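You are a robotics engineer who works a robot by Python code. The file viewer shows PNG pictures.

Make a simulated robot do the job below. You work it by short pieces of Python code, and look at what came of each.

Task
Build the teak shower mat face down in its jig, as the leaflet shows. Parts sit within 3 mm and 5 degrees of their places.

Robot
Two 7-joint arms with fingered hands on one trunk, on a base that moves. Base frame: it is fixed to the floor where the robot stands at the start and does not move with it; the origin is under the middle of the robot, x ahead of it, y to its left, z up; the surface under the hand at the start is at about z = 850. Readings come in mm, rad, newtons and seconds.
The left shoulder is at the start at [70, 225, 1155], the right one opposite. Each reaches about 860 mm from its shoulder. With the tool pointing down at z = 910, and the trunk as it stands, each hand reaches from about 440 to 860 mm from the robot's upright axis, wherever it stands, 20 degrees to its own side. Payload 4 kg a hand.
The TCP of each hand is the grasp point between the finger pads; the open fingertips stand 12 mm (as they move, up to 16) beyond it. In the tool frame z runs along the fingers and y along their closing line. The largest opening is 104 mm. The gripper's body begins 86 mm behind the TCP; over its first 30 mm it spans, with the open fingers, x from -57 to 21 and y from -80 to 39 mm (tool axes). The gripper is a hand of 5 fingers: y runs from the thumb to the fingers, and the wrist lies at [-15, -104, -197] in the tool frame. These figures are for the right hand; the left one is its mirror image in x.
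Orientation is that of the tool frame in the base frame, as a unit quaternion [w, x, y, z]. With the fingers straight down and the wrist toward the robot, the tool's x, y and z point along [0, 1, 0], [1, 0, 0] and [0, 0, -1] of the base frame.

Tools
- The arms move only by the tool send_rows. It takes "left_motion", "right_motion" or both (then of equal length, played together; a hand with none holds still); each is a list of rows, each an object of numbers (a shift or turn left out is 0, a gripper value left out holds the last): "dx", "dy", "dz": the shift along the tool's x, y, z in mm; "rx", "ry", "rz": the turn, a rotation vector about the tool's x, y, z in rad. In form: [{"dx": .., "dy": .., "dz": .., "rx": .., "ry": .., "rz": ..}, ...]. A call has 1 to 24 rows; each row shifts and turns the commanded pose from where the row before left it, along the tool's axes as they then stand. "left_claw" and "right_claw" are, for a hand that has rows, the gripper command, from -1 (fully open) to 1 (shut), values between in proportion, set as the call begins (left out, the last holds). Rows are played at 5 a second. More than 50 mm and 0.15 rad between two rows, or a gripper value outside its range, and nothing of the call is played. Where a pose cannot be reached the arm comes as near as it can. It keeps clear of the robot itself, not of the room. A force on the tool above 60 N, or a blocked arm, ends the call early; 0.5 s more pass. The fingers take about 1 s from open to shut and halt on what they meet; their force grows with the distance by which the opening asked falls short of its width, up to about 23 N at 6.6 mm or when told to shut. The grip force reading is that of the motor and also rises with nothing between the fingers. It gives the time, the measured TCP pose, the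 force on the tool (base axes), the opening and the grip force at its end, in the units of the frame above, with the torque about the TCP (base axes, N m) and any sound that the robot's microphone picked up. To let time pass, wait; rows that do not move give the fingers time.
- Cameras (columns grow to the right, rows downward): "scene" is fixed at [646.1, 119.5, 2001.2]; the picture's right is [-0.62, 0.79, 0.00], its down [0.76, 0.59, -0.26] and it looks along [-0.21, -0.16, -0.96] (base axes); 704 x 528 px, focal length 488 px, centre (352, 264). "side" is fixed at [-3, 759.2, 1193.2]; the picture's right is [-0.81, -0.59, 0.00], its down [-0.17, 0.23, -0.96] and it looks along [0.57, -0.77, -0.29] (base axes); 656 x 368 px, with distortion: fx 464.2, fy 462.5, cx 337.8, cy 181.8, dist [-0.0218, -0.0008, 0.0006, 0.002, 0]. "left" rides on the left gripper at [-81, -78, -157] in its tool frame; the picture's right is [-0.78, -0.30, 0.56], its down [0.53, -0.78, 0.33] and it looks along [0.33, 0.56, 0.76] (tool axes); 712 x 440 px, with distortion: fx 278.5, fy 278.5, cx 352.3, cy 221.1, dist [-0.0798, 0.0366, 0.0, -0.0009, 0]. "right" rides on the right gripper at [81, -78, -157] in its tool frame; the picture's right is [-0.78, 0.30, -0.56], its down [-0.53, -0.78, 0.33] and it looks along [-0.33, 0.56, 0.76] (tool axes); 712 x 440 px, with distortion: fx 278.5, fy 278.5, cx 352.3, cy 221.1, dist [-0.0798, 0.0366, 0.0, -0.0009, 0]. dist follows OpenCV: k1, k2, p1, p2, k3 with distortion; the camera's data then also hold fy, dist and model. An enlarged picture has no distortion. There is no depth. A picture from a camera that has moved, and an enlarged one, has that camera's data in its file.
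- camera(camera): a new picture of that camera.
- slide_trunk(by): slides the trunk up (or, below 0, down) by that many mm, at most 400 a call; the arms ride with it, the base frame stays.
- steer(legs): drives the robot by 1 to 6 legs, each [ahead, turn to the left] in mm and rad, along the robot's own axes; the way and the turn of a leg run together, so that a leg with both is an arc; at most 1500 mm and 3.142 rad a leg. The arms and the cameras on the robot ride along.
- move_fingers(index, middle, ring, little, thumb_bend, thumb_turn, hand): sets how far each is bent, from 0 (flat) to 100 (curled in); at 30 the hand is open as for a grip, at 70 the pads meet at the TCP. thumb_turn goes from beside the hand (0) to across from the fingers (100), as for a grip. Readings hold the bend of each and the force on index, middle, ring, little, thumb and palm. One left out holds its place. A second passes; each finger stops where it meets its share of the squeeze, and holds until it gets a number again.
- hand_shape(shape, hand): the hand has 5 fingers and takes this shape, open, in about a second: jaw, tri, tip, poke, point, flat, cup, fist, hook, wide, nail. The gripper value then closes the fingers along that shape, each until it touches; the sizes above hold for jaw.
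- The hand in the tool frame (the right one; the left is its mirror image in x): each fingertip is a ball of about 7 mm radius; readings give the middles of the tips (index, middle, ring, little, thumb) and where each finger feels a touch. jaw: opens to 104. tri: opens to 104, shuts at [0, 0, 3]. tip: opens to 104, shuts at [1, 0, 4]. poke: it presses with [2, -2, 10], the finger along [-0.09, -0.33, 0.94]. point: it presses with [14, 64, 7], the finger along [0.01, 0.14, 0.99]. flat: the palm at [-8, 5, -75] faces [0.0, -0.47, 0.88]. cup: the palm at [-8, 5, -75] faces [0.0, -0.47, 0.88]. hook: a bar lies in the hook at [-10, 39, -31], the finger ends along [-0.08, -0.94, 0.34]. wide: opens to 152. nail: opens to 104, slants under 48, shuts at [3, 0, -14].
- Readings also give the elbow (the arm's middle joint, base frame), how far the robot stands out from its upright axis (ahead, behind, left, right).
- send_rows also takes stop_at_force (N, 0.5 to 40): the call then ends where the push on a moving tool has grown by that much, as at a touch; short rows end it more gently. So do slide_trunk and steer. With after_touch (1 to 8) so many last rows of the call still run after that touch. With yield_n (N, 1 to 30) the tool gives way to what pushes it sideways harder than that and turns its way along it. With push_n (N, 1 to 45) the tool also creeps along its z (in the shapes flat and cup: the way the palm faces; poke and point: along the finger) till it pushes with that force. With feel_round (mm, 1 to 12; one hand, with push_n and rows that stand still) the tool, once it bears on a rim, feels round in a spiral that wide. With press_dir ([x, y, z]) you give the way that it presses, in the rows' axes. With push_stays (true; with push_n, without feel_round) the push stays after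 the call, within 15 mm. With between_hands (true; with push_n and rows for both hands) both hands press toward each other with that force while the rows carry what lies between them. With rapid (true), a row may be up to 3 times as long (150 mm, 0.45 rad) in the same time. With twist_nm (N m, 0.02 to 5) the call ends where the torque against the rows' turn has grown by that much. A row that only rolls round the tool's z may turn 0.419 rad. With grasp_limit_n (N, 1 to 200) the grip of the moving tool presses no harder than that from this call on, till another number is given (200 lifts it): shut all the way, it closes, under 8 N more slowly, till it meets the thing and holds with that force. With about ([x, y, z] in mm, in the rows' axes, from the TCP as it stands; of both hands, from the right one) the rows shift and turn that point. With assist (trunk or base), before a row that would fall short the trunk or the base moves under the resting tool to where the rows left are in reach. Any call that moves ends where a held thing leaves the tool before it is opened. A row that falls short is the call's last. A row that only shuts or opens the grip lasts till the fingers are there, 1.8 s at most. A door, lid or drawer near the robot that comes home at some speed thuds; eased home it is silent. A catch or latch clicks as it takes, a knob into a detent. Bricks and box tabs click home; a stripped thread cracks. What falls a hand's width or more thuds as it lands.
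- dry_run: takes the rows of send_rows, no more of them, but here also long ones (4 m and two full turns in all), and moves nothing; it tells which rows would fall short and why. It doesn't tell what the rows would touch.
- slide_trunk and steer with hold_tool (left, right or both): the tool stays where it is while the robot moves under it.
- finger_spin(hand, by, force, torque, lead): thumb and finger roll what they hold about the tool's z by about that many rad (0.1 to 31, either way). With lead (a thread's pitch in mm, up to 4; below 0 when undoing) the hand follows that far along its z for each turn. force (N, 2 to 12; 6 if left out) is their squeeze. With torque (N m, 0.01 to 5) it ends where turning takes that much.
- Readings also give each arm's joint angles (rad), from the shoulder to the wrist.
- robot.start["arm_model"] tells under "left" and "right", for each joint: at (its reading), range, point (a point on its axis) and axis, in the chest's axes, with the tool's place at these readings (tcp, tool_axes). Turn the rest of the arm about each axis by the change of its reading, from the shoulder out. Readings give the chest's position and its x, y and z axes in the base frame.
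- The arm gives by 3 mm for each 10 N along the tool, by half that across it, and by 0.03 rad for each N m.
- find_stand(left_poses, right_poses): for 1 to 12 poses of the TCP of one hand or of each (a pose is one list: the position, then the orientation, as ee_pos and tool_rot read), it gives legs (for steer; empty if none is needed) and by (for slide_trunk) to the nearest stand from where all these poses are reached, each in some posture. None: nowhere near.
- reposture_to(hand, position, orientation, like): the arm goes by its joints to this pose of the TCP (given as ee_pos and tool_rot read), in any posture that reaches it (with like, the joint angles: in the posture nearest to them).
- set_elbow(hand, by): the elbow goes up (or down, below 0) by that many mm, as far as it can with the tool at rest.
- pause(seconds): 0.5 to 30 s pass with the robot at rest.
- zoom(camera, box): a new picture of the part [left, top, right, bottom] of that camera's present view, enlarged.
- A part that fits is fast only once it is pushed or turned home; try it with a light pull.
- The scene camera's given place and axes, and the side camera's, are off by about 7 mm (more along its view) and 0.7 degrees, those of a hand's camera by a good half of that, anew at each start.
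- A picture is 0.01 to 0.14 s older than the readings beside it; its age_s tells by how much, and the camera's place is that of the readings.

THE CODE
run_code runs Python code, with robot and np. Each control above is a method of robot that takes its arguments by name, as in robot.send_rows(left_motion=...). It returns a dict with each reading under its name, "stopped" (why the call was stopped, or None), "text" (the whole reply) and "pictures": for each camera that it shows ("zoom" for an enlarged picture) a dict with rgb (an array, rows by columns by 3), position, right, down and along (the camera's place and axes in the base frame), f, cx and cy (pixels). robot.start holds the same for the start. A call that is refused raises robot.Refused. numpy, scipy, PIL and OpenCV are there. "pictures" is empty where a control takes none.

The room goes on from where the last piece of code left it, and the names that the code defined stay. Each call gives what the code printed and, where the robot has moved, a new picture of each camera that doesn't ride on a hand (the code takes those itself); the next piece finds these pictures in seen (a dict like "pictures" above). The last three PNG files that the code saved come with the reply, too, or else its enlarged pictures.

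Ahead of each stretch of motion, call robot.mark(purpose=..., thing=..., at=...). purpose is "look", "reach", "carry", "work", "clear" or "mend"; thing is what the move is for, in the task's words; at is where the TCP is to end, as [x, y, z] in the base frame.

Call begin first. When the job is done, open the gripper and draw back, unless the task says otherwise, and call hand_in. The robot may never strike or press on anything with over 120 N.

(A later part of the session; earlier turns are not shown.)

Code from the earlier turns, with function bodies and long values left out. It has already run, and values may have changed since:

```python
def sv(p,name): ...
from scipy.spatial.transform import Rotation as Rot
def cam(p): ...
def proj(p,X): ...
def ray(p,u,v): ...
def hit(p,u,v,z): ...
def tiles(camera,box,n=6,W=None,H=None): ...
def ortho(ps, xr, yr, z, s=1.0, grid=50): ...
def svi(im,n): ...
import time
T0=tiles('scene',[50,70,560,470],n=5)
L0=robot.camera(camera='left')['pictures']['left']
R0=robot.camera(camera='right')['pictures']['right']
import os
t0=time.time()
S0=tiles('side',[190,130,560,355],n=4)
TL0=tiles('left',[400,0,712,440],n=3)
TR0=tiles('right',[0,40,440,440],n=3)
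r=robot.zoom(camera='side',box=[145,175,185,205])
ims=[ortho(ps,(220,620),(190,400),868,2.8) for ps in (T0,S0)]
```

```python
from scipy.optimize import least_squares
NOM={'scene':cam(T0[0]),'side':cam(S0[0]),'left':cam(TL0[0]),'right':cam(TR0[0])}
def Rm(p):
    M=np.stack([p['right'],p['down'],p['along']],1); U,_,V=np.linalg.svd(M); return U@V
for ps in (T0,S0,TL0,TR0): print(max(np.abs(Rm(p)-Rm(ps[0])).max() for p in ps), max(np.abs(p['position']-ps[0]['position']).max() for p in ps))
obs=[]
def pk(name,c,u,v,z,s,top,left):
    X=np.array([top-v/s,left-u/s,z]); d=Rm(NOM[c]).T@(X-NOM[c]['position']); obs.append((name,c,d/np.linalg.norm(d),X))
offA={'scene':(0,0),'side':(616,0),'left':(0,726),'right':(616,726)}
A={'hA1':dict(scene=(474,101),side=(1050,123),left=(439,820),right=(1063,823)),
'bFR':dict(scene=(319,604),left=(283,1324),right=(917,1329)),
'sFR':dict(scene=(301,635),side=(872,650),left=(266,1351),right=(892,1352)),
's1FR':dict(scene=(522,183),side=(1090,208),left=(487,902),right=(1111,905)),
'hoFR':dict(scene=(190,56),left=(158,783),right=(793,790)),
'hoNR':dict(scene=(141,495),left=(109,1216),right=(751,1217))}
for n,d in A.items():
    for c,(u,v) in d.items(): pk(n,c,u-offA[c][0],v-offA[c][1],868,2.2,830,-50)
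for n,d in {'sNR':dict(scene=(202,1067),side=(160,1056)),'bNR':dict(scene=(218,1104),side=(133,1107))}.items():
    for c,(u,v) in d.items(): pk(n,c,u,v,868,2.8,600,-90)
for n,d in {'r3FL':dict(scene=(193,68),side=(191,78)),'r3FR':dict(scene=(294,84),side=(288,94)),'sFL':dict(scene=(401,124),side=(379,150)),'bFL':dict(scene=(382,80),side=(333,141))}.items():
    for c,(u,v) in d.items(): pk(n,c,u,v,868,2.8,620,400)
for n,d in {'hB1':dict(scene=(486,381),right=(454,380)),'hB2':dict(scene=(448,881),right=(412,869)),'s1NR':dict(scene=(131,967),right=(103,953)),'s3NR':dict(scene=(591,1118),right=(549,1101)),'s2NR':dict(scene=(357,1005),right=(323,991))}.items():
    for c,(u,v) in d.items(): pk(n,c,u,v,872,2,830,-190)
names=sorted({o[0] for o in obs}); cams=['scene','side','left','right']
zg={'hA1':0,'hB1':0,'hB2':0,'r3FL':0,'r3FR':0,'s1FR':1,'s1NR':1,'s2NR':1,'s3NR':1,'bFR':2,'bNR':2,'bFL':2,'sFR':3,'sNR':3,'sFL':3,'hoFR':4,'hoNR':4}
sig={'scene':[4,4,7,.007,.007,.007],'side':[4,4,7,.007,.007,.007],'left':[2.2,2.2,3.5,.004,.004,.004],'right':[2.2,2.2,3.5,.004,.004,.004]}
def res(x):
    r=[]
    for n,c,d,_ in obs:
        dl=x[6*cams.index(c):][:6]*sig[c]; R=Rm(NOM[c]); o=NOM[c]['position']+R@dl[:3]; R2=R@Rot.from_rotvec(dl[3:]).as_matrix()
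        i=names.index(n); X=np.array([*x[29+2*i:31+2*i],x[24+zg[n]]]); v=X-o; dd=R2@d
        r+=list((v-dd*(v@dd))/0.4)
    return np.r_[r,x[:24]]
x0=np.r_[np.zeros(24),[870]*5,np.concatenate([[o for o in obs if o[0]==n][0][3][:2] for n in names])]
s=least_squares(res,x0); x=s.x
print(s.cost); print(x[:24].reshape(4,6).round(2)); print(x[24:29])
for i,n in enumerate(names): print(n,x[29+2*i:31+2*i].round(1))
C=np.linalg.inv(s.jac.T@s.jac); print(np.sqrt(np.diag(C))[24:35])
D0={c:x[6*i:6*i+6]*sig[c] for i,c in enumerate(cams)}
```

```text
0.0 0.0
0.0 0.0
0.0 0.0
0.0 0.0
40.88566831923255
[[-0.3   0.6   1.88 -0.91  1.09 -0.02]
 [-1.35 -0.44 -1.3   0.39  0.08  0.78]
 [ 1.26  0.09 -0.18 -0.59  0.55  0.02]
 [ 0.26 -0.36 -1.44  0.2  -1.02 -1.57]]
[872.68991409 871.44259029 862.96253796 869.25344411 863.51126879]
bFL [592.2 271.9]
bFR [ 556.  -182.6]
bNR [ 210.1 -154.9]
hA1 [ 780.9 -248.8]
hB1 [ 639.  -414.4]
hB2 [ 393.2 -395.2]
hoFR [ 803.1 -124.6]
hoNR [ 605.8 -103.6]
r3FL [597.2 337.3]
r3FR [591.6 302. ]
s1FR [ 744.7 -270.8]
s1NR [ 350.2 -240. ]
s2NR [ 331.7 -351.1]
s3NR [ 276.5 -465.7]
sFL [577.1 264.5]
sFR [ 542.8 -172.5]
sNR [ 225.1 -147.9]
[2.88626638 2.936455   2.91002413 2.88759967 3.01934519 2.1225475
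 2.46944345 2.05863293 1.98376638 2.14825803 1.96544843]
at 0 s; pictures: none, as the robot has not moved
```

```python
src=r'''
import numpy as np, cv2
from scipy.spatial.transform import Rotation as Rot
from scipy.optimize import least_squares
def Rm(p):
    M=np.stack([p['right'],p['down'],p['along']],1); U,_,V=np.linalg.svd(M); return U@V
def Rz(a): c,s=np.cos(a),np.sin(a); return np.array([[c,-s,0],[s,c,0],[0,0,1.]])
def geom(t,P):
    E=[];B=[]
    def e(a,b,w=1.): E.append([*a,*b,w])
    def circ(cx,cy,z,r,n=12,w=1.):
        r=r/np.cos(np.pi/n)
        for i in range(n):
            a,b=2*np.pi*i/n,2*np.pi*(i+1)/n
            e((cx+r*np.cos(a),cy+r*np.sin(a),z),(cx+r*np.cos(b),cy+r*np.sin(b),z),w)
    if t=='slat':
        L,W,H,pn,wn,dn=[P[k] for k in('sL','sW','sH','spn','swn','sdn')]
        xs=[-L/2,-pn-wn/2,-pn+wn/2,-wn/2,wn/2,pn-wn/2,pn+wn/2,L/2]
        B.append([-L/2,-W/2,0,L/2,W/2,H-dn])
        for i in range(7):
            z=H if i%2==0 else H-dn
            for s in(-1,1): e((xs[i],s*W/2,z),(xs[i+1],s*W/2,z))
            if i%2==0: B.append([xs[i],-W/2,0,xs[i+1],W/2,H])
        for i in range(8): e((xs[i],-W/2,H),(xs[i],W/2,H),1. if i in(0,7) else .3)
        for s in(-1,1):
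            e((-L/2,s*W/2,0),(L/2,s*W/2,0),.3); e((s*L/2,-W/2,0),(s*L/2,W/2,0),.3)
            for q in(-1,1): e((s*L/2,q*W/2,0),(s*L/2,q*W/2,H))
    if t in('rail','railh'):
        L,W,H=[P[k] for k in('rL','rW','rH')]
        B.append([-L/2,-W/2,0,L/2,W/2,H])
        for s in(-1,1):
            e((-L/2,s*W/2,H),(L/2,s*W/2,H)); e((s*L/2,-W/2,H),(s*L/2,W/2,H)); e((s*L/2,-W/2,0),(s*L/2,W/2,0),.3)
            for q in(-1,1): e((s*L/2,q*W/2,0),(s*L/2,q*W/2,H))
            if t=='railh': circ(s*P['rph'],0,H,P['rhr'],8)
    if t=='jig':
        bx,by,tb,si,so,sl,hp,pt,pw,pi_,po=[P[k] for k in('bx','by','tb','si','so','sl','hp','pt','pw','pi','po')]
        B.append([-bx,-by,0,bx,by,tb]); z=tb+hp
        for s in(-1,1):
            e((-bx,s*by,tb),(bx,s*by,tb)); e((s*bx,-by,tb),(s*bx,by,tb))
            e((-bx,s*by,0),(bx,s*by,0),.2); e((s*bx,-by,0),(s*bx,by,0),.2)
            B.append([-sl,min(s*si,s*so),tb,sl,max(s*si,s*so),z])
            e((-sl,s*so,z),(sl,s*so,z)); e((-sl,s*si,z-P['ch']),(sl,s*si,z-P['ch']),.3)
            for q in(-1,1): e((q*sl,s*si,z),(q*sl,s*so,z))
            for i in range(6):
                c=(i-2.5)*pt
                B.append([c-pw/2,min(s*pi_,s*po),tb,c+pw/2,max(s*pi_,s*po),z-P['ch']])
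                for y in(pi_,po): e((c-pw/2+2,s*y,z),(c+pw/2-2,s*y,z))
                for q in(-1,1): e((c+q*pw/2,s*pi_,z-P['ch']),(c+q*pw/2,s*po,z-P['ch']),.4)
    if t=='holder':
        L,W,H=P['hL'],P['hW'],P['hH']; B.append([-L/2,-W/2,0,L/2,W/2,H])
        for s in(-1,1):
            e((-L/2,s*W/2,H),(L/2,s*W/2,H)); e((s*L/2,-W/2,H),(s*L/2,W/2,H))
    return np.array(E,float),np.array(B,float)
def opose(o,P):
    k=o['key']; R=Rz(P[k+'.a'])
    if k+'.rx' in P: R=R@Rot.from_rotvec([P[k+'.rx'],P[k+'.ry'],0]).as_matrix()
    z=P['z0']+P.get(k+'.z',0)+(P['tb'] if o.get('onjig') else 0)
    return R,np.array([P[k+'.x'],P[k+'.y'],z])
def cpose(p,P):
    c=p['cam']; R=p.get('R')
    if R is None: R=p['R']=Rm(p)
    d=np.array([P[c+'.%d'%i] for i in range(6)])
    if 'sid' in p and p['sid']+'.0' in P: d=d+np.array([P[p['sid']+'.%d'%i] for i in range(6)])
    return R@Rot.from_rotvec(d[3:]).as_matrix(), np.asarray(p['position'])+R@d[:3]
def fix(p,P):
    R,o=cpose(p,P); q=dict(p); q.update(position=o,right=R[:,0],down=R[:,1],along=R[:,2]); return q
def pj(p,R,o,X):
    d=(X-o)@R; z=np.maximum(d[...,2],1e-3); xn,yn=d[...,0]/z,d[...,1]/z
    if p.get('dist') is not None:
        k1,k2,p1,p2,k3=p['dist']; r2=xn*xn+yn*yn; f=1+k1*r2+k2*r2*r2+k3*r2**3
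        xn,yn=xn*f+2*p1*xn*yn+p2*(r2+2*xn*xn), yn*f+p1*(r2+2*yn*yn)+2*p2*xn*yn
    return np.stack([p['f']*xn+p['cx'],p.get('fy',p['f'])*yn+p['cy']],-1)
def visible(X,o,objs,P,G):
    vis=np.ones(len(X),bool)
    for ob in objs:
        R,t=opose(ob,P); B=G[ob['type']][1]
        a=(X-t)@R; d=(o-t)@R-a; d=d/np.linalg.norm(d,axis=1,keepdims=True); d[np.abs(d)<1e-9]=1e-9
        for b in B:
            t1=(b[:3]+.25-a)/d; t2=(b[3:]-.25-a)/d
            tn=np.minimum(t1,t2).max(1); tf=np.maximum(t1,t2).min(1)
            vis&=~((tf>tn)&(tf>0))
    return vis
def prep(p):
    if 'lg' not in p:
        im=np.ascontiguousarray(p['rgb']).astype('uint8'); f=cv2.GaussianBlur(im.astype('float32'),(0,0),0.8)
        p['lg']=np.sqrt(f+4).astype('float16')
        s=(f[...,0]-f[...,2])/(f[...,0]+8)
        m=((s<0.27)&(f.max(2)<110)).astype('uint8'); m=cv2.morphologyEx(m,cv2.MORPH_OPEN,np.ones((9,9),'uint8'))
        p['bad']=cv2.dilate(m,np.ones((13,13),'uint8'))
def measure(ps,objs,P,rng,step=5.,only=None):
    G={t:geom(t,P) for t in {o['type'] for o in objs}}; out=[]
    for p in ps:
        prep(p); Rc,oc=cpose(p,P); h,w=p['rgb'].shape[:2]; lg=p['lg'].astype('float32')
        for ob in objs:
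            if ob.get('skip') or (only and ob['key'] not in only): continue
            E=G[ob['type']][0]; R,t=opose(ob,P); ei=[];tt=[];hl=[]
            for i,e in enumerate(E):
                l=np.linalg.norm(e[3:6]-e[:3]); st=step*(2 if l>150 else 1); n=max(1,int((l-3)/st)); m=min(2,l*.2)/l
                for k in range(n): ei.append(i); tt.append(m+(1-2*m)*(k+.5)/n); hl.append(min(2.5,(l*(1-2*m))/n/2))
            ei=np.array(ei); tt=np.array(tt); hl=np.array(hl)
            X=(E[ei,:3]+(E[ei,3:6]-E[ei,:3])*tt[:,None])@R.T+t
            dv=(E[ei,3:6]-E[ei,:3])@R.T; dv/=np.linalg.norm(dv,axis=1,keepdims=True)
            uv=pj(p,Rc,oc,X); dep=(X-oc)@Rc[:,2]; sc=p['f']/np.maximum(dep,1)
            mg=rng*sc+3
            k=(dep>30)&(uv[:,0]>mg)&(uv[:,0]<w-mg)&(uv[:,1]>mg)&(uv[:,1]<h-mg)
            if not k.any(): continue
            ei,tt,X,dv,uv,sc,hl=[a[k] for a in(ei,tt,X,dv,uv,sc,hl)]
            k=visible(X,oc,objs,P,G)&(p['bad'][uv[:,1].astype(int),uv[:,0].astype(int)]==0)
            if not k.any(): continue
            ei,tt,X,dv,uv,sc,hl=[a[k] for a in(ei,tt,X,dv,uv,sc,hl)]
            tg=pj(p,Rc,oc,X+dv*hl[:,None])-uv; n=np.stack([-tg[:,1],tg[:,0]],1); n/=np.linalg.norm(n,axis=1,keepdims=True)+1e-9
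            M=41; so=np.linspace(-1,1,M)[None]*(rng*sc+1.5)[:,None]; ds=so[:,1]-so[:,0]
            def prof(off):
                acc=0
                for a in(-1,-.5,0,.5,1):
                    q=uv[:,None]+n[:,None]*(so+off)[...,None]+a*tg[:,None]
                    acc=acc+cv2.remap(lg,q[...,0].astype('float32'),q[...,1].astype('float32'),cv2.INTER_LINEAR,borderMode=cv2.BORDER_REPLICATE)
                return acc/5
            g=np.linalg.norm(prof(.8)-prof(-.8),axis=2)
            gw=g*np.exp(-.5*(np.linspace(-1,1,M)/.8)**2)[None]
            pkm=np.zeros_like(g,bool); pkm[:,1:-1]=(g[:,1:-1]>=g[:,:-2])&(g[:,1:-1]>g[:,2:])
            j=np.clip((gw*pkm).argmax(1),1,M-2); I=np.arange(len(j))
            a,b,c=g[I,j-1],g[I,j],g[I,j+1]; off=so[I,j]+ds*np.clip(.5*(a-c)/(a-2*b+c-1e-9),-1,1)
            k=(b>0.22)&pkm[I,j]
            if not k.any(): continue
            wt=E[ei,6]*np.minimum(1,b/0.7)/np.sqrt(.3**2+(0.5/sc)**2)/sc
            out.append(dict(p=p,ob=ob,ei=ei[k],tt=tt[k],m=(uv+n*off[:,None])[k],n=n[k],w=wt[k],sc=sc[k]))
    return out
def resid(ms,P,raw=False):
    G={};O={};Cc={};r=[]
    for m in ms:
        ob=m['ob'];p=m['p']
        if ob['type'] not in G: G[ob['type']]=geom(ob['type'],P)[0]
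        if ob['key'] not in O: O[ob['key']]=opose(ob,P)
        ck=p.get('sid',p['cam'])
        if ck not in Cc: Cc[ck]=cpose(p,P)
        E=G[ob['type']][m['ei']];R,t=O[ob['key']]
        X=(E[:,:3]+(E[:,3:6]-E[:,:3])*m['tt'][:,None])@R.T+t
        d=((pj(p,*Cc[ck],X)-m['m'])*m['n']).sum(1)
        r.append(d/m['sc'] if raw else d*m['w'])
    return np.concatenate(r)
def isang(k): return k.split('.')[-1] in('a','rx','ry','3','4','5')
def solve(ms,P,free,prior,extra=None,it=4,down=0.3):
    P=dict(P)
    def ex(P):
        r=[(P[k]-prior[k][0])/prior[k][1] for k in free if k in prior]
        return np.r_[r,extra(P) if extra else []]
    for _ in range(it):
        r0=resid(ms,P); e0=ex(P); J=np.zeros((len(r0),len(free))); Je=np.zeros((len(e0),len(free)))
        for i,k in enumerate(free):
            h=1e-5 if isang(k) else 1e-2; Q=dict(P); Q[k]+=h; J[:,i]=(resid(ms,Q)-r0)/h; Je[:,i]=(ex(Q)-e0)/h
        dx=np.zeros(len(free)); lam=np.diag([1/(.3 if isang(k) else 50)**2 for k in free])
        for _2 in range(8):
            w=down**2/(1+((r0+J@dx)/1.5)**2)
            A=J.T@(J*w[:,None])+Je.T@Je+lam; dx=-np.linalg.solve(A,J.T@(w*r0)+Je.T@e0)
        for k,d in zip(free,dx): P[k]+=d
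    return P,dict(zip(free,np.sqrt(np.diag(np.linalg.inv(A)))))
def overlay(p,objs,P,ms=None,scale=1):
    im=cv2.resize(np.ascontiguousarray(p['rgb']).astype('uint8'),None,fx=scale,fy=scale,interpolation=cv2.INTER_CUBIC); G={t:geom(t,P) for t in {o['type'] for o in objs}}; Rc,oc=cpose(p,P)
    for ob in objs:
        R,t=opose(ob,P); X=[]
        for e in G[ob['type']][0]:
            n=max(2,int(np.linalg.norm(e[3:6]-e[:3])/2.5)); X.append(np.linspace(e[:3],e[3:6],n))
        X=np.concatenate(X)@R.T+t; X=X[visible(X,oc,objs,P,G)&((X-oc)@Rc[:,2]>20)]
        for u,v in (pj(p,Rc,oc,X)+.5)*scale-.5:
            if 0<=u<im.shape[1]-1 and 0<=v<im.shape[0]-1: im[int(round(v)),int(round(u))]=(0,255,255)
    return im
'''
open('vis.py','w').write(src); exec(src)
P=dict(z0=851.,sL=395.,sW=39.,sH=20.5,spn=146.,swn=37.,sdn=7.,rL=318.,rW=35.,rH=21.5,rph=123.,rhr=4.,bx=173.5,by=228.,tb=12.,si=199.,so=219.,sl=159.,hp=6.3,pt=62.,pw=21.,pi=177.,po=197.,ch=2.,hL=198.,hW=43.,hH=12.5)
for c in cams:
    for i in range(6): P[c+'.%d'%i]=D0[c][i]
for ps,c in((T0,'scene'),(S0,'side'),(TL0,'left'),(TR0,'right')):
    for p in ps: p['sid']=c+'0'
def sc2(x,y,z=872):  # nominal scene ortho point -> corrected
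    d=Rm(NOM['scene']).T@(np.array([x,y,z])-NOM['scene']['position']); R,o=cpose(T0[0],P); d=R@d; return (o+d*(871.5-o[2])/d[2])[:2]
def o2(u,v): return sc2(830-v/2,-190-u/2)
def setp(k,a,b):
    c=(a+b)/2; P[k+'.x'],P[k+'.y']=c; P[k+'.a']=np.arctan2(*(a-b)[::-1]); print(k,c,np.degrees(P[k+'.a']),np.linalg.norm(a-b))
setp('s1',o2(150,163),o2(91,964)); setp('s2',o2(365,200),o2(317,1003)); setp('s3',o2(617,313),o2(551,1115))
setp('rA',o2(148,93),o2(648,131)); setp('rB',o2(486,381),o2(448,881))
a=o2(890,186); b=o2(837,623); d=(a-b)/np.linalg.norm(a-b); setp('s4',a,a-d*395)
a=o2(21,1173); b=o2(690,1210); d=(a-b)/np.linalg.norm(a-b); setp('s5',a,a-d*395)
a=np.array([594.4,319.6]); d=np.array([np.cos(-0.17),np.sin(-0.17)]); setp('rC',a,a-d*318)
setp('ho',np.array([805.4,-103.2]),np.array([608.1,-82.2]))
P['j.x'],P['j.y'],P['j.a']=401.15,58.5,-0.0797
OB={k:dict(key=k,type='slat') for k in('s1','s2','s3','s4','s5')}
OB.update(rA=dict(key='rA',type='railh'),rB=dict(key='rB',type='railh'),rC=dict(key='rC',type='rail'),j=dict(key='j',type='jig'),ho=dict(key='ho',type='holder'))
objs0=list(OB.values())
ims=[overlay(robot.zoom(camera='side',box=b)['pictures']['zoom']|{'cam':'side'},objs0,P,scale=2) for b in([190,215,430,350],[300,130,560,276])]
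svi(ims[0],'a.png'); svi(ims[1],'b.png')
svi(overlay(robot.zoom(camera='scene',box=[60,80,400,335])['pictures']['zoom']|{'cam':'scene'},objs0,P,scale=2),'c.png')
```

```text
s1 [ 549.32413852 -235.52971056] -4.316184504978894 395.77420103714286
s2 [ 530.50820931 -343.70182729] -3.52604542296057 396.016597993644
s3 [ 475.07334431 -462.59831479] -4.802095240652166 395.74361001843
rA [ 771.42573609 -372.01353141] 85.46321380554167 245.77515022913428
rB [ 515.94014569 -405.41365061] -4.446523698652651 246.72460272699428
s4 [ 538.31540973 -588.62391812] -6.996601227274098 394.99999999999994
s5 [ 238.34199897 -383.24093267] 86.91548853920787 395.0
rC [437.69202206 346.4999935 ] -9.740282517223998 318.0
ho [706.75 -92.7 ] -6.075511172003278 198.4144399987057
at 0 s; pictures: a.png, b.png, c.png
```

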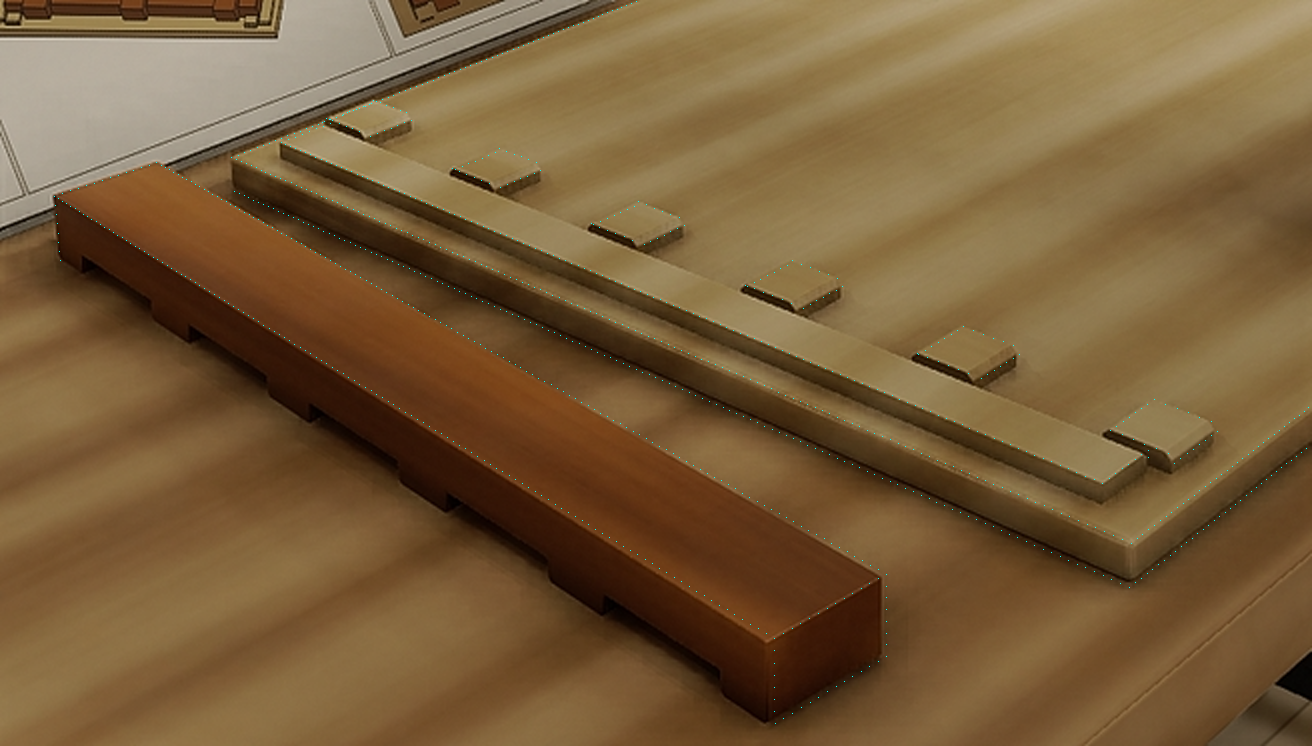

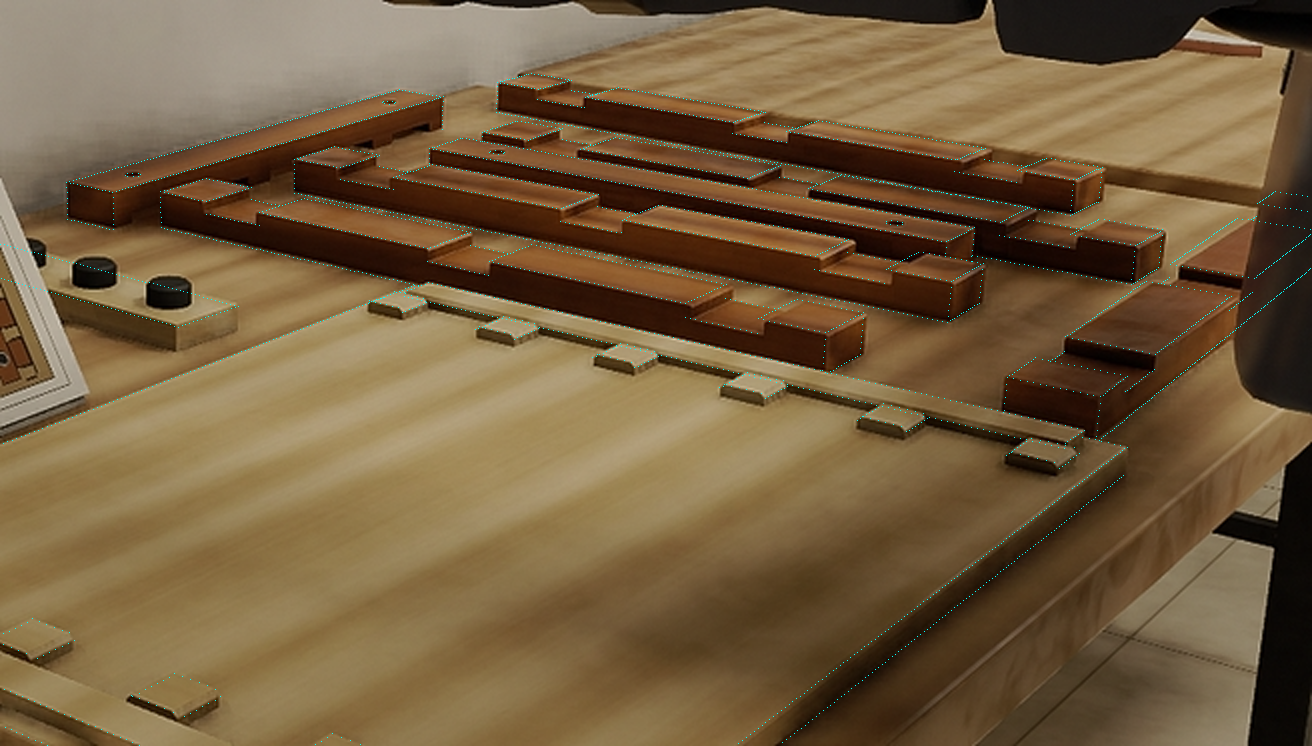

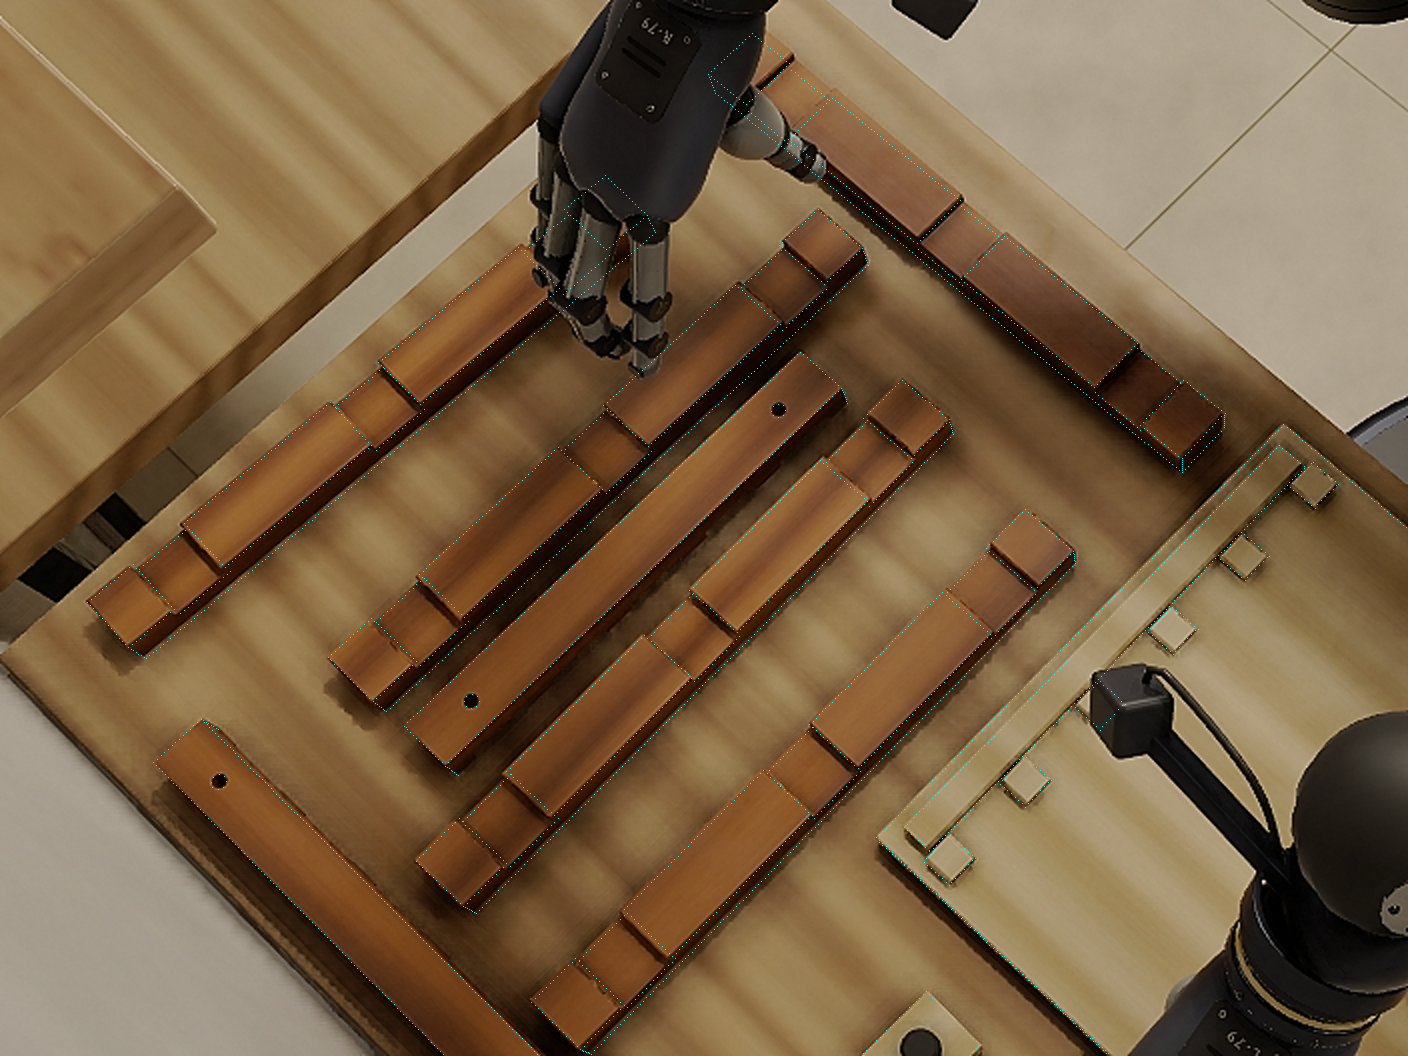

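```python
prior={}
for c in cams:
    for i in range(6): prior[c+'.%d'%i]=(0,sig[c][i])
dims=['z0','sL','sW','sH','spn','swn','sdn','rL','rW','rH','rph','rhr','bx','by','tb','si','so','sl','hp','pt','pw','pi','po','hL','hW','hH']
free=dims+list(prior)+[k+s for k in OB for s in('.x','.y','.a')]
PS0=T0+S0+TL0+TR0
t0=time.time()
for rng in(2.5,1.8,1.3):
    ms=measure(PS0,objs0,P,rng); P,sd=solve(ms,P,free,prior,it=1)
    r=resid(ms,P,True); print(len(r),np.median(np.abs(r)),time.time()-t0)
def show(keys): print(', '.join('%s=%.2f(%.2f)'%((k,)+((np.degrees(P[k]),np.degrees(sd.get(k,0))) if isang(k) else (P[k],sd.get(k,0)))) for k in keys))
show(free)
def TR(st,h):
    q=st[h+'_tool_rot']; return Rot.from_quat([q[1],q[2],q[3],q[0]]).as_matrix(), np.array(st[h+'_ee_pos'],float)
def tipsw(st,h):
    R,t=TR(st,h); return np.array(st[h+'_fingertips'])@R.T+t
def zoomat(c,X,half,base):
    W0,H0={'scene':(704,528),'side':(656,368),'left':(712,440),'right':(712,440)}[c]
    q=dict(base); q['cam']=c; q.pop('R',None); u,v=pj(q,*cpose(q,P),np.asarray(X,float)); hh=half*H0/W0
    u=np.clip(u,half,W0-half); v=np.clip(v,hh,H0-hh)
    p=robot.zoom(camera=c,box=[int(u-half),int(v-hh),int(u+half),int(v+hh)])['pictures']['zoom']; p['cam']=c; return p
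def drawtips(p,Xs,r=7):
    im=np.ascontiguousarray(p['rgb']).astype('uint8').copy(); R,o=cpose(p,P)
    im=(255*(im/255.)**0.7).astype('uint8')
    for X in Xs:
        d=X-o; n=np.linalg.norm(d); d/=n; a=np.cross(d,[0,0,1.]); a/=np.linalg.norm(a); b=np.cross(d,a)
        for t in np.linspace(0,2*np.pi,40):
            u,v=pj(p,R,o,X+r*(a*np.cos(t)+b*np.sin(t)))
            if 0<=u<im.shape[1]-1 and 0<=v<im.shape[0]-1: im[int(round(v)),int(round(u))]=(0,255,255)
    return im
st=robot.start; B0={'scene':st['pictures']['scene'],'side':st['pictures']['side'],'left':L0,'right':R0}
TP={}
for c in('left','right'):
    X=tipsw(st,c); TP[c]=[zoomat(c,X[1],60,B0[c]),zoomat(c,X[4],60,B0[c])]
svi(np.vstack([np.hstack([drawtips(p,tipsw(st,c)) for p in TP[c]]) for c in('left','right')]),'a.png')
ps=[zoomat('scene',TR(st,h)[1],58,B0['scene']) for h in('left','right')]
svi(np.hstack([drawtips(p,tipsw(st,h)) for p,h in zip(ps,('left','right'))]),'b.png')
ps2=[zoomat('side',TR(st,h)[1],54,B0['side']) for h in('left','right')]
svi(np.hstack([drawtips(p,tipsw(st,h)) for p,h in zip(ps2,('left','right'))]),'c.png')
```

```text
9146 0.1569518926980677 4.582796096801758
9183 0.13621838022314026 7.753579616546631
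9202 0.1302688770221982 10.932313203811646
z0=851.48(2.84), sL=397.01(1.85), sW=39.61(0.19), sH=19.08(0.29), spn=148.69(0.72), swn=36.34(0.38), sdn=6.88(0.11), rL=317.63(1.50), rW=35.76(0.20), rH=20.75(0.31), rph=123.16(0.60), rhr=4.10(0.13), bx=174.20(0.81), by=228.49(1.06), tb=10.32(0.32), si=199.44(1.01), so=219.27(1.02), sl=159.18(0.78), hp=7.04(0.16), pt=61.64(0.31), pw=20.64(0.43), pi=176.91(0.84), po=196.91(0.93), hL=198.86(0.99), hW=43.90(0.26), hH=13.32(0.35), scene.0=5.05(1.89), scene.1=3.36(2.07), scene.2=15.22(3.75), scene.3=-0.36(0.07), scene.4=0.05(0.07), scene.5=0.04(0.12), side.0=-6.09(2.43), side.1=-0.71(2.48), side.2=-5.47(4.25), side.3=0.21(0.02), side.4=0.04(0.12), side.5=0.27(0.04), left.0=1.54(1.61), left.1=-0.00(1.56), left.2=0.20(1.99), left.3=0.02(0.11), left.4=0.28(0.13), left.5=-0.02(0.12), right.0=2.60(1.64), right.1=0.49(1.66), right.2=-3.27(1.95), right.3=0.17(0.09), right.4=-0.30(0.08), right.5=-0.22(0.10), s1.x=550.35(1.89), s1.y=-237.10(1.74), s1.a=-4.57(0.12), s2.x=531.77(1.95), s2.y=-345.39(2.02), s2.a=-3.65(0.13), s3.x=476.34(2.01), s3.y=-464.45(2.41), s3.a=-4.90(0.13), s4.x=539.24(2.24), s4.y=-591.46(2.92), s4.a=-7.22(0.13), s5.x=236.57(2.03), s5.y=-385.49(2.18), s5.a=85.56(0.13), rA.x=772.50(2.57), rA.y=-373.12(2.22), rA.a=85.46(0.14), rB.x=517.22(1.99), rB.y=-406.32(2.21), rB.a=-4.53(0.13), rC.x=438.65(1.77), rC.y=346.54(2.44), rC.a=-10.14(0.14), j.x=402.79(1.64), j.y=57.57(1.61), j.a=-4.56(0.12), ho.x=707.79(2.20), ho.y=-92.74(1.65), ho.a=-6.45(0.15)
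at 0 s; pictures: a.png, b.png, c.png
```

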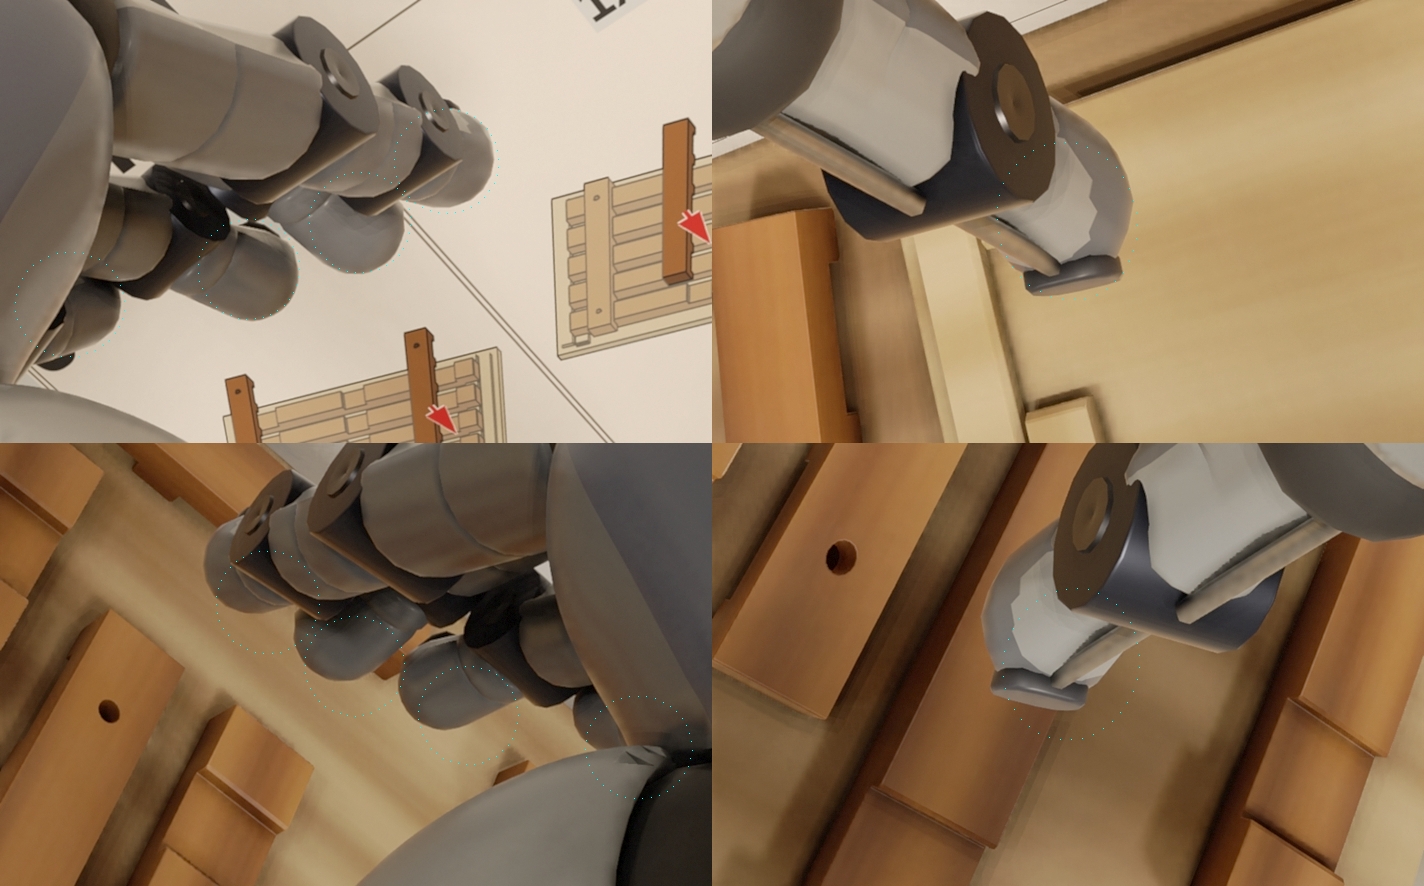

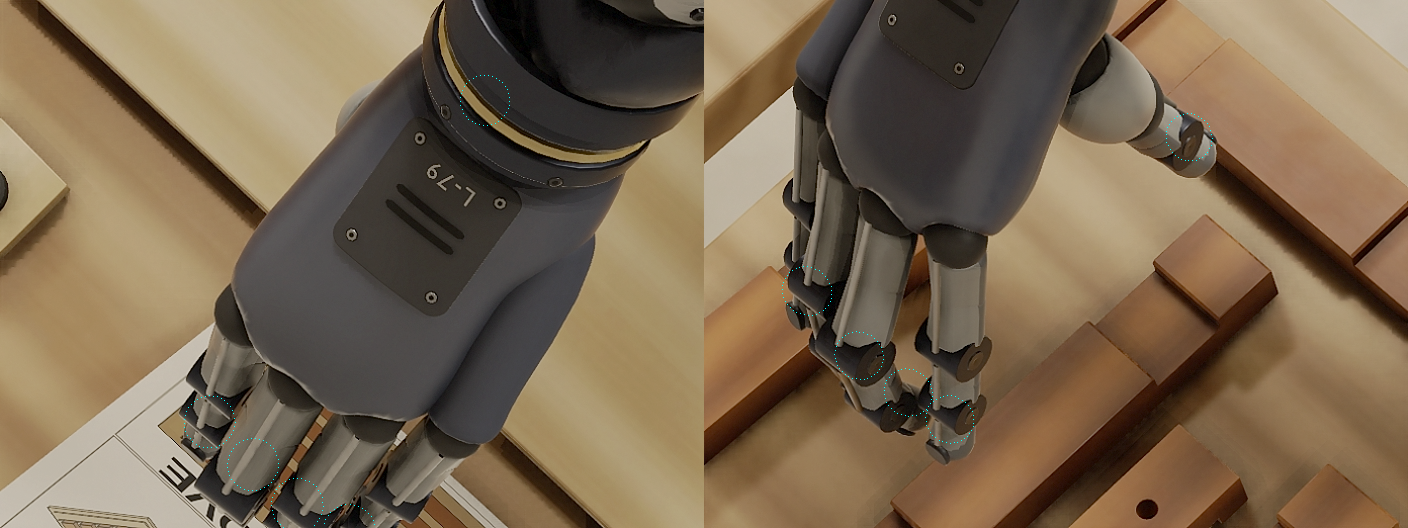

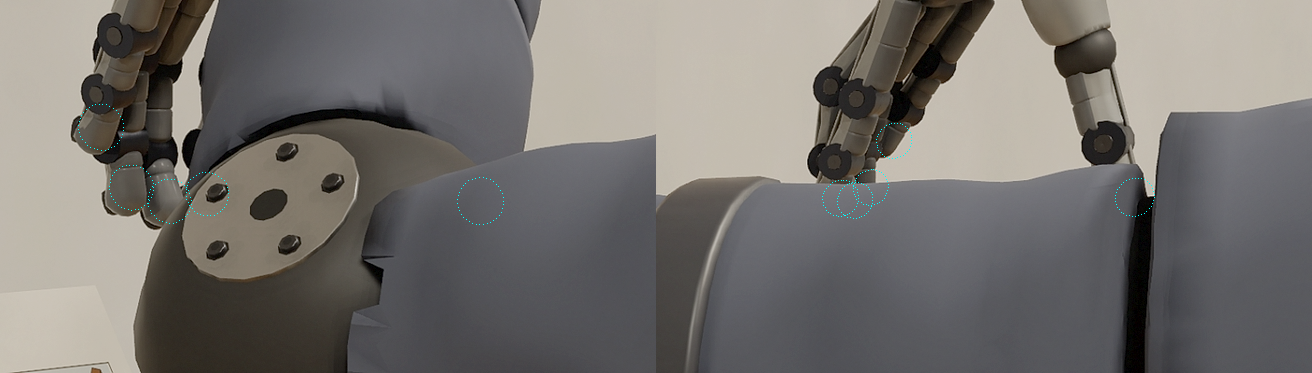

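```python
tm=(np.array(st['right_fingertips'])+np.array(st['left_fingertips'])*[-1,1,1])/2
def tw(h):
    R,t=TR(st,h); return (tm*([-1,1,1] if h=='left' else 1))@R.T+t
print(TP['left'][0]['rgb'].shape)
hh=TP['left'][0]['rgb'].shape[0]
KP=[] # picture, world point, pixel, sigma mm
for i,uv in enumerate([(443,157),(353,222),(248,270)]): KP.append((TP['left'][0],tw('left')[i],uv,.6))
KP.append((TP['left'][1],tw('left')[4],(1060-712,212),1.))
for i,uv in enumerate([(255,562-hh),(345,629-hh),(449,680-hh)]): KP.append((TP['right'][0],tw('right')[i],uv,.6))
KP.append((TP['right'][1],tw('right')[4],(1056-712,632-hh),1.))
KP.append((ps[1],tw('right')[0],(951-704,437),1.)); KP.append((ps[1],tw('right')[4],(1192-704,155),1.))
for i,uv in ((2,(127,188)),(1,(163,199)),(3,(97,128))): KP.append((ps2[0],tw('left')[i],uv,1.))
def extra(P):
    r=[]
    for p,X,uv,s in KP:
        R,o=cpose(p,P); r+=list((pj(p,R,o,X)-uv)*((X-o)@R[:,2])/p['f']/s)
    return r
for c in('left','right'):
    for i in range(6): prior[c+'0.%d'%i]=(0,[.4,.4,.4,.001,.001,.001][i]); P[c+'0.%d'%i]=0.
free=dims+list(prior)+[k+s for k in OB for s in('.x','.y','.a')]
for rng in(1.3,1.3):
    ms=measure(PS0,objs0,P,rng); P,sd=solve(ms,P,free,prior,extra,it=2)
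    r=resid(ms,P,True); print(len(r),np.median(np.abs(r)))
show(free); print(np.round(extra(P),1))
```

```text
(443, 712, 3)
9202 0.1287090943741125
9293 0.1283363577562801
z0=848.98(0.83), sL=399.99(0.65), sW=39.91(0.09), sH=19.22(0.28), spn=149.85(0.31), swn=36.55(0.35), sdn=6.93(0.11), rL=320.02(0.58), rW=36.03(0.13), rH=20.91(0.29), rph=124.08(0.28), rhr=4.13(0.13), bx=175.52(0.29), by=230.22(0.37), tb=10.40(0.31), si=200.96(0.52), so=220.93(0.35), sl=160.37(0.38), hp=7.08(0.16), pt=62.10(0.16), pw=20.80(0.42), pi=178.25(0.32), po=198.41(0.34), hL=200.31(0.44), hW=44.22(0.17), hH=13.35(0.34), scene.0=4.90(1.24), scene.1=-0.22(1.40), scene.2=9.74(1.26), scene.3=-0.38(0.07), scene.4=0.07(0.06), scene.5=0.12(0.08), side.0=-4.94(1.58), side.1=1.17(0.76), side.2=-11.96(1.67), side.3=0.21(0.02), side.4=0.13(0.08), side.5=0.30(0.03), left.0=2.03(0.61), left.1=0.26(0.52), left.2=-1.71(0.88), left.3=0.03(0.11), left.4=0.39(0.12), left.5=0.03(0.09), right.0=4.36(0.47), right.1=4.94(0.45), right.2=-4.84(0.67), right.3=0.10(0.08), right.4=-0.25(0.09), right.5=-0.15(0.08), left0.0=0.24(0.37), left0.1=-0.01(0.38), left0.2=-0.08(0.39), left0.3=0.00(0.05), left0.4=0.04(0.05), left0.5=0.00(0.06), right0.0=0.22(0.36), right0.1=0.01(0.37), right0.2=-0.25(0.39), right0.3=0.02(0.05), right0.4=-0.01(0.05), right0.5=-0.01(0.06), s1.x=548.10(0.51), s1.y=-240.72(0.46), s1.a=-4.66(0.09), s2.x=529.23(0.56), s2.y=-349.78(0.57), s2.a=-3.75(0.09), s3.x=473.22(0.67), s3.y=-469.64(0.74), s3.a=-4.99(0.09), s4.x=536.37(0.81), s4.y=-597.68(0.96), s4.a=-7.31(0.10), s5.x=231.77(0.75), s5.y=-389.69(0.78), s5.a=85.48(0.10), rA.x=771.71(0.72), rA.y=-378.06(0.73), rA.a=85.38(0.10), rB.x=514.47(0.61), rB.y=-411.13(0.66), rB.a=-4.63(0.10), rC.x=436.39(0.91), rC.y=347.54(0.81), rC.a=-10.23(0.11), j.x=399.85(0.59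), j.y=56.41(0.49), j.a=-4.64(0.08), ho.x=706.93(0.58), ho.y=-95.49(0.51), ho.a=-6.55(0.12)
[-0.2  0.6  0.6  0.  -1.  -0.  -0.1 -0.9 -0.1  1.5 -1.   0.5  0.6 -0.3
  0.3 -1.9  0.4 -1.1 -0.7 -1.1 -0.2 -0.4  0.7  0.3 -0.5 -0. ]
at 0 s; pictures: none, as the robot has not moved
```

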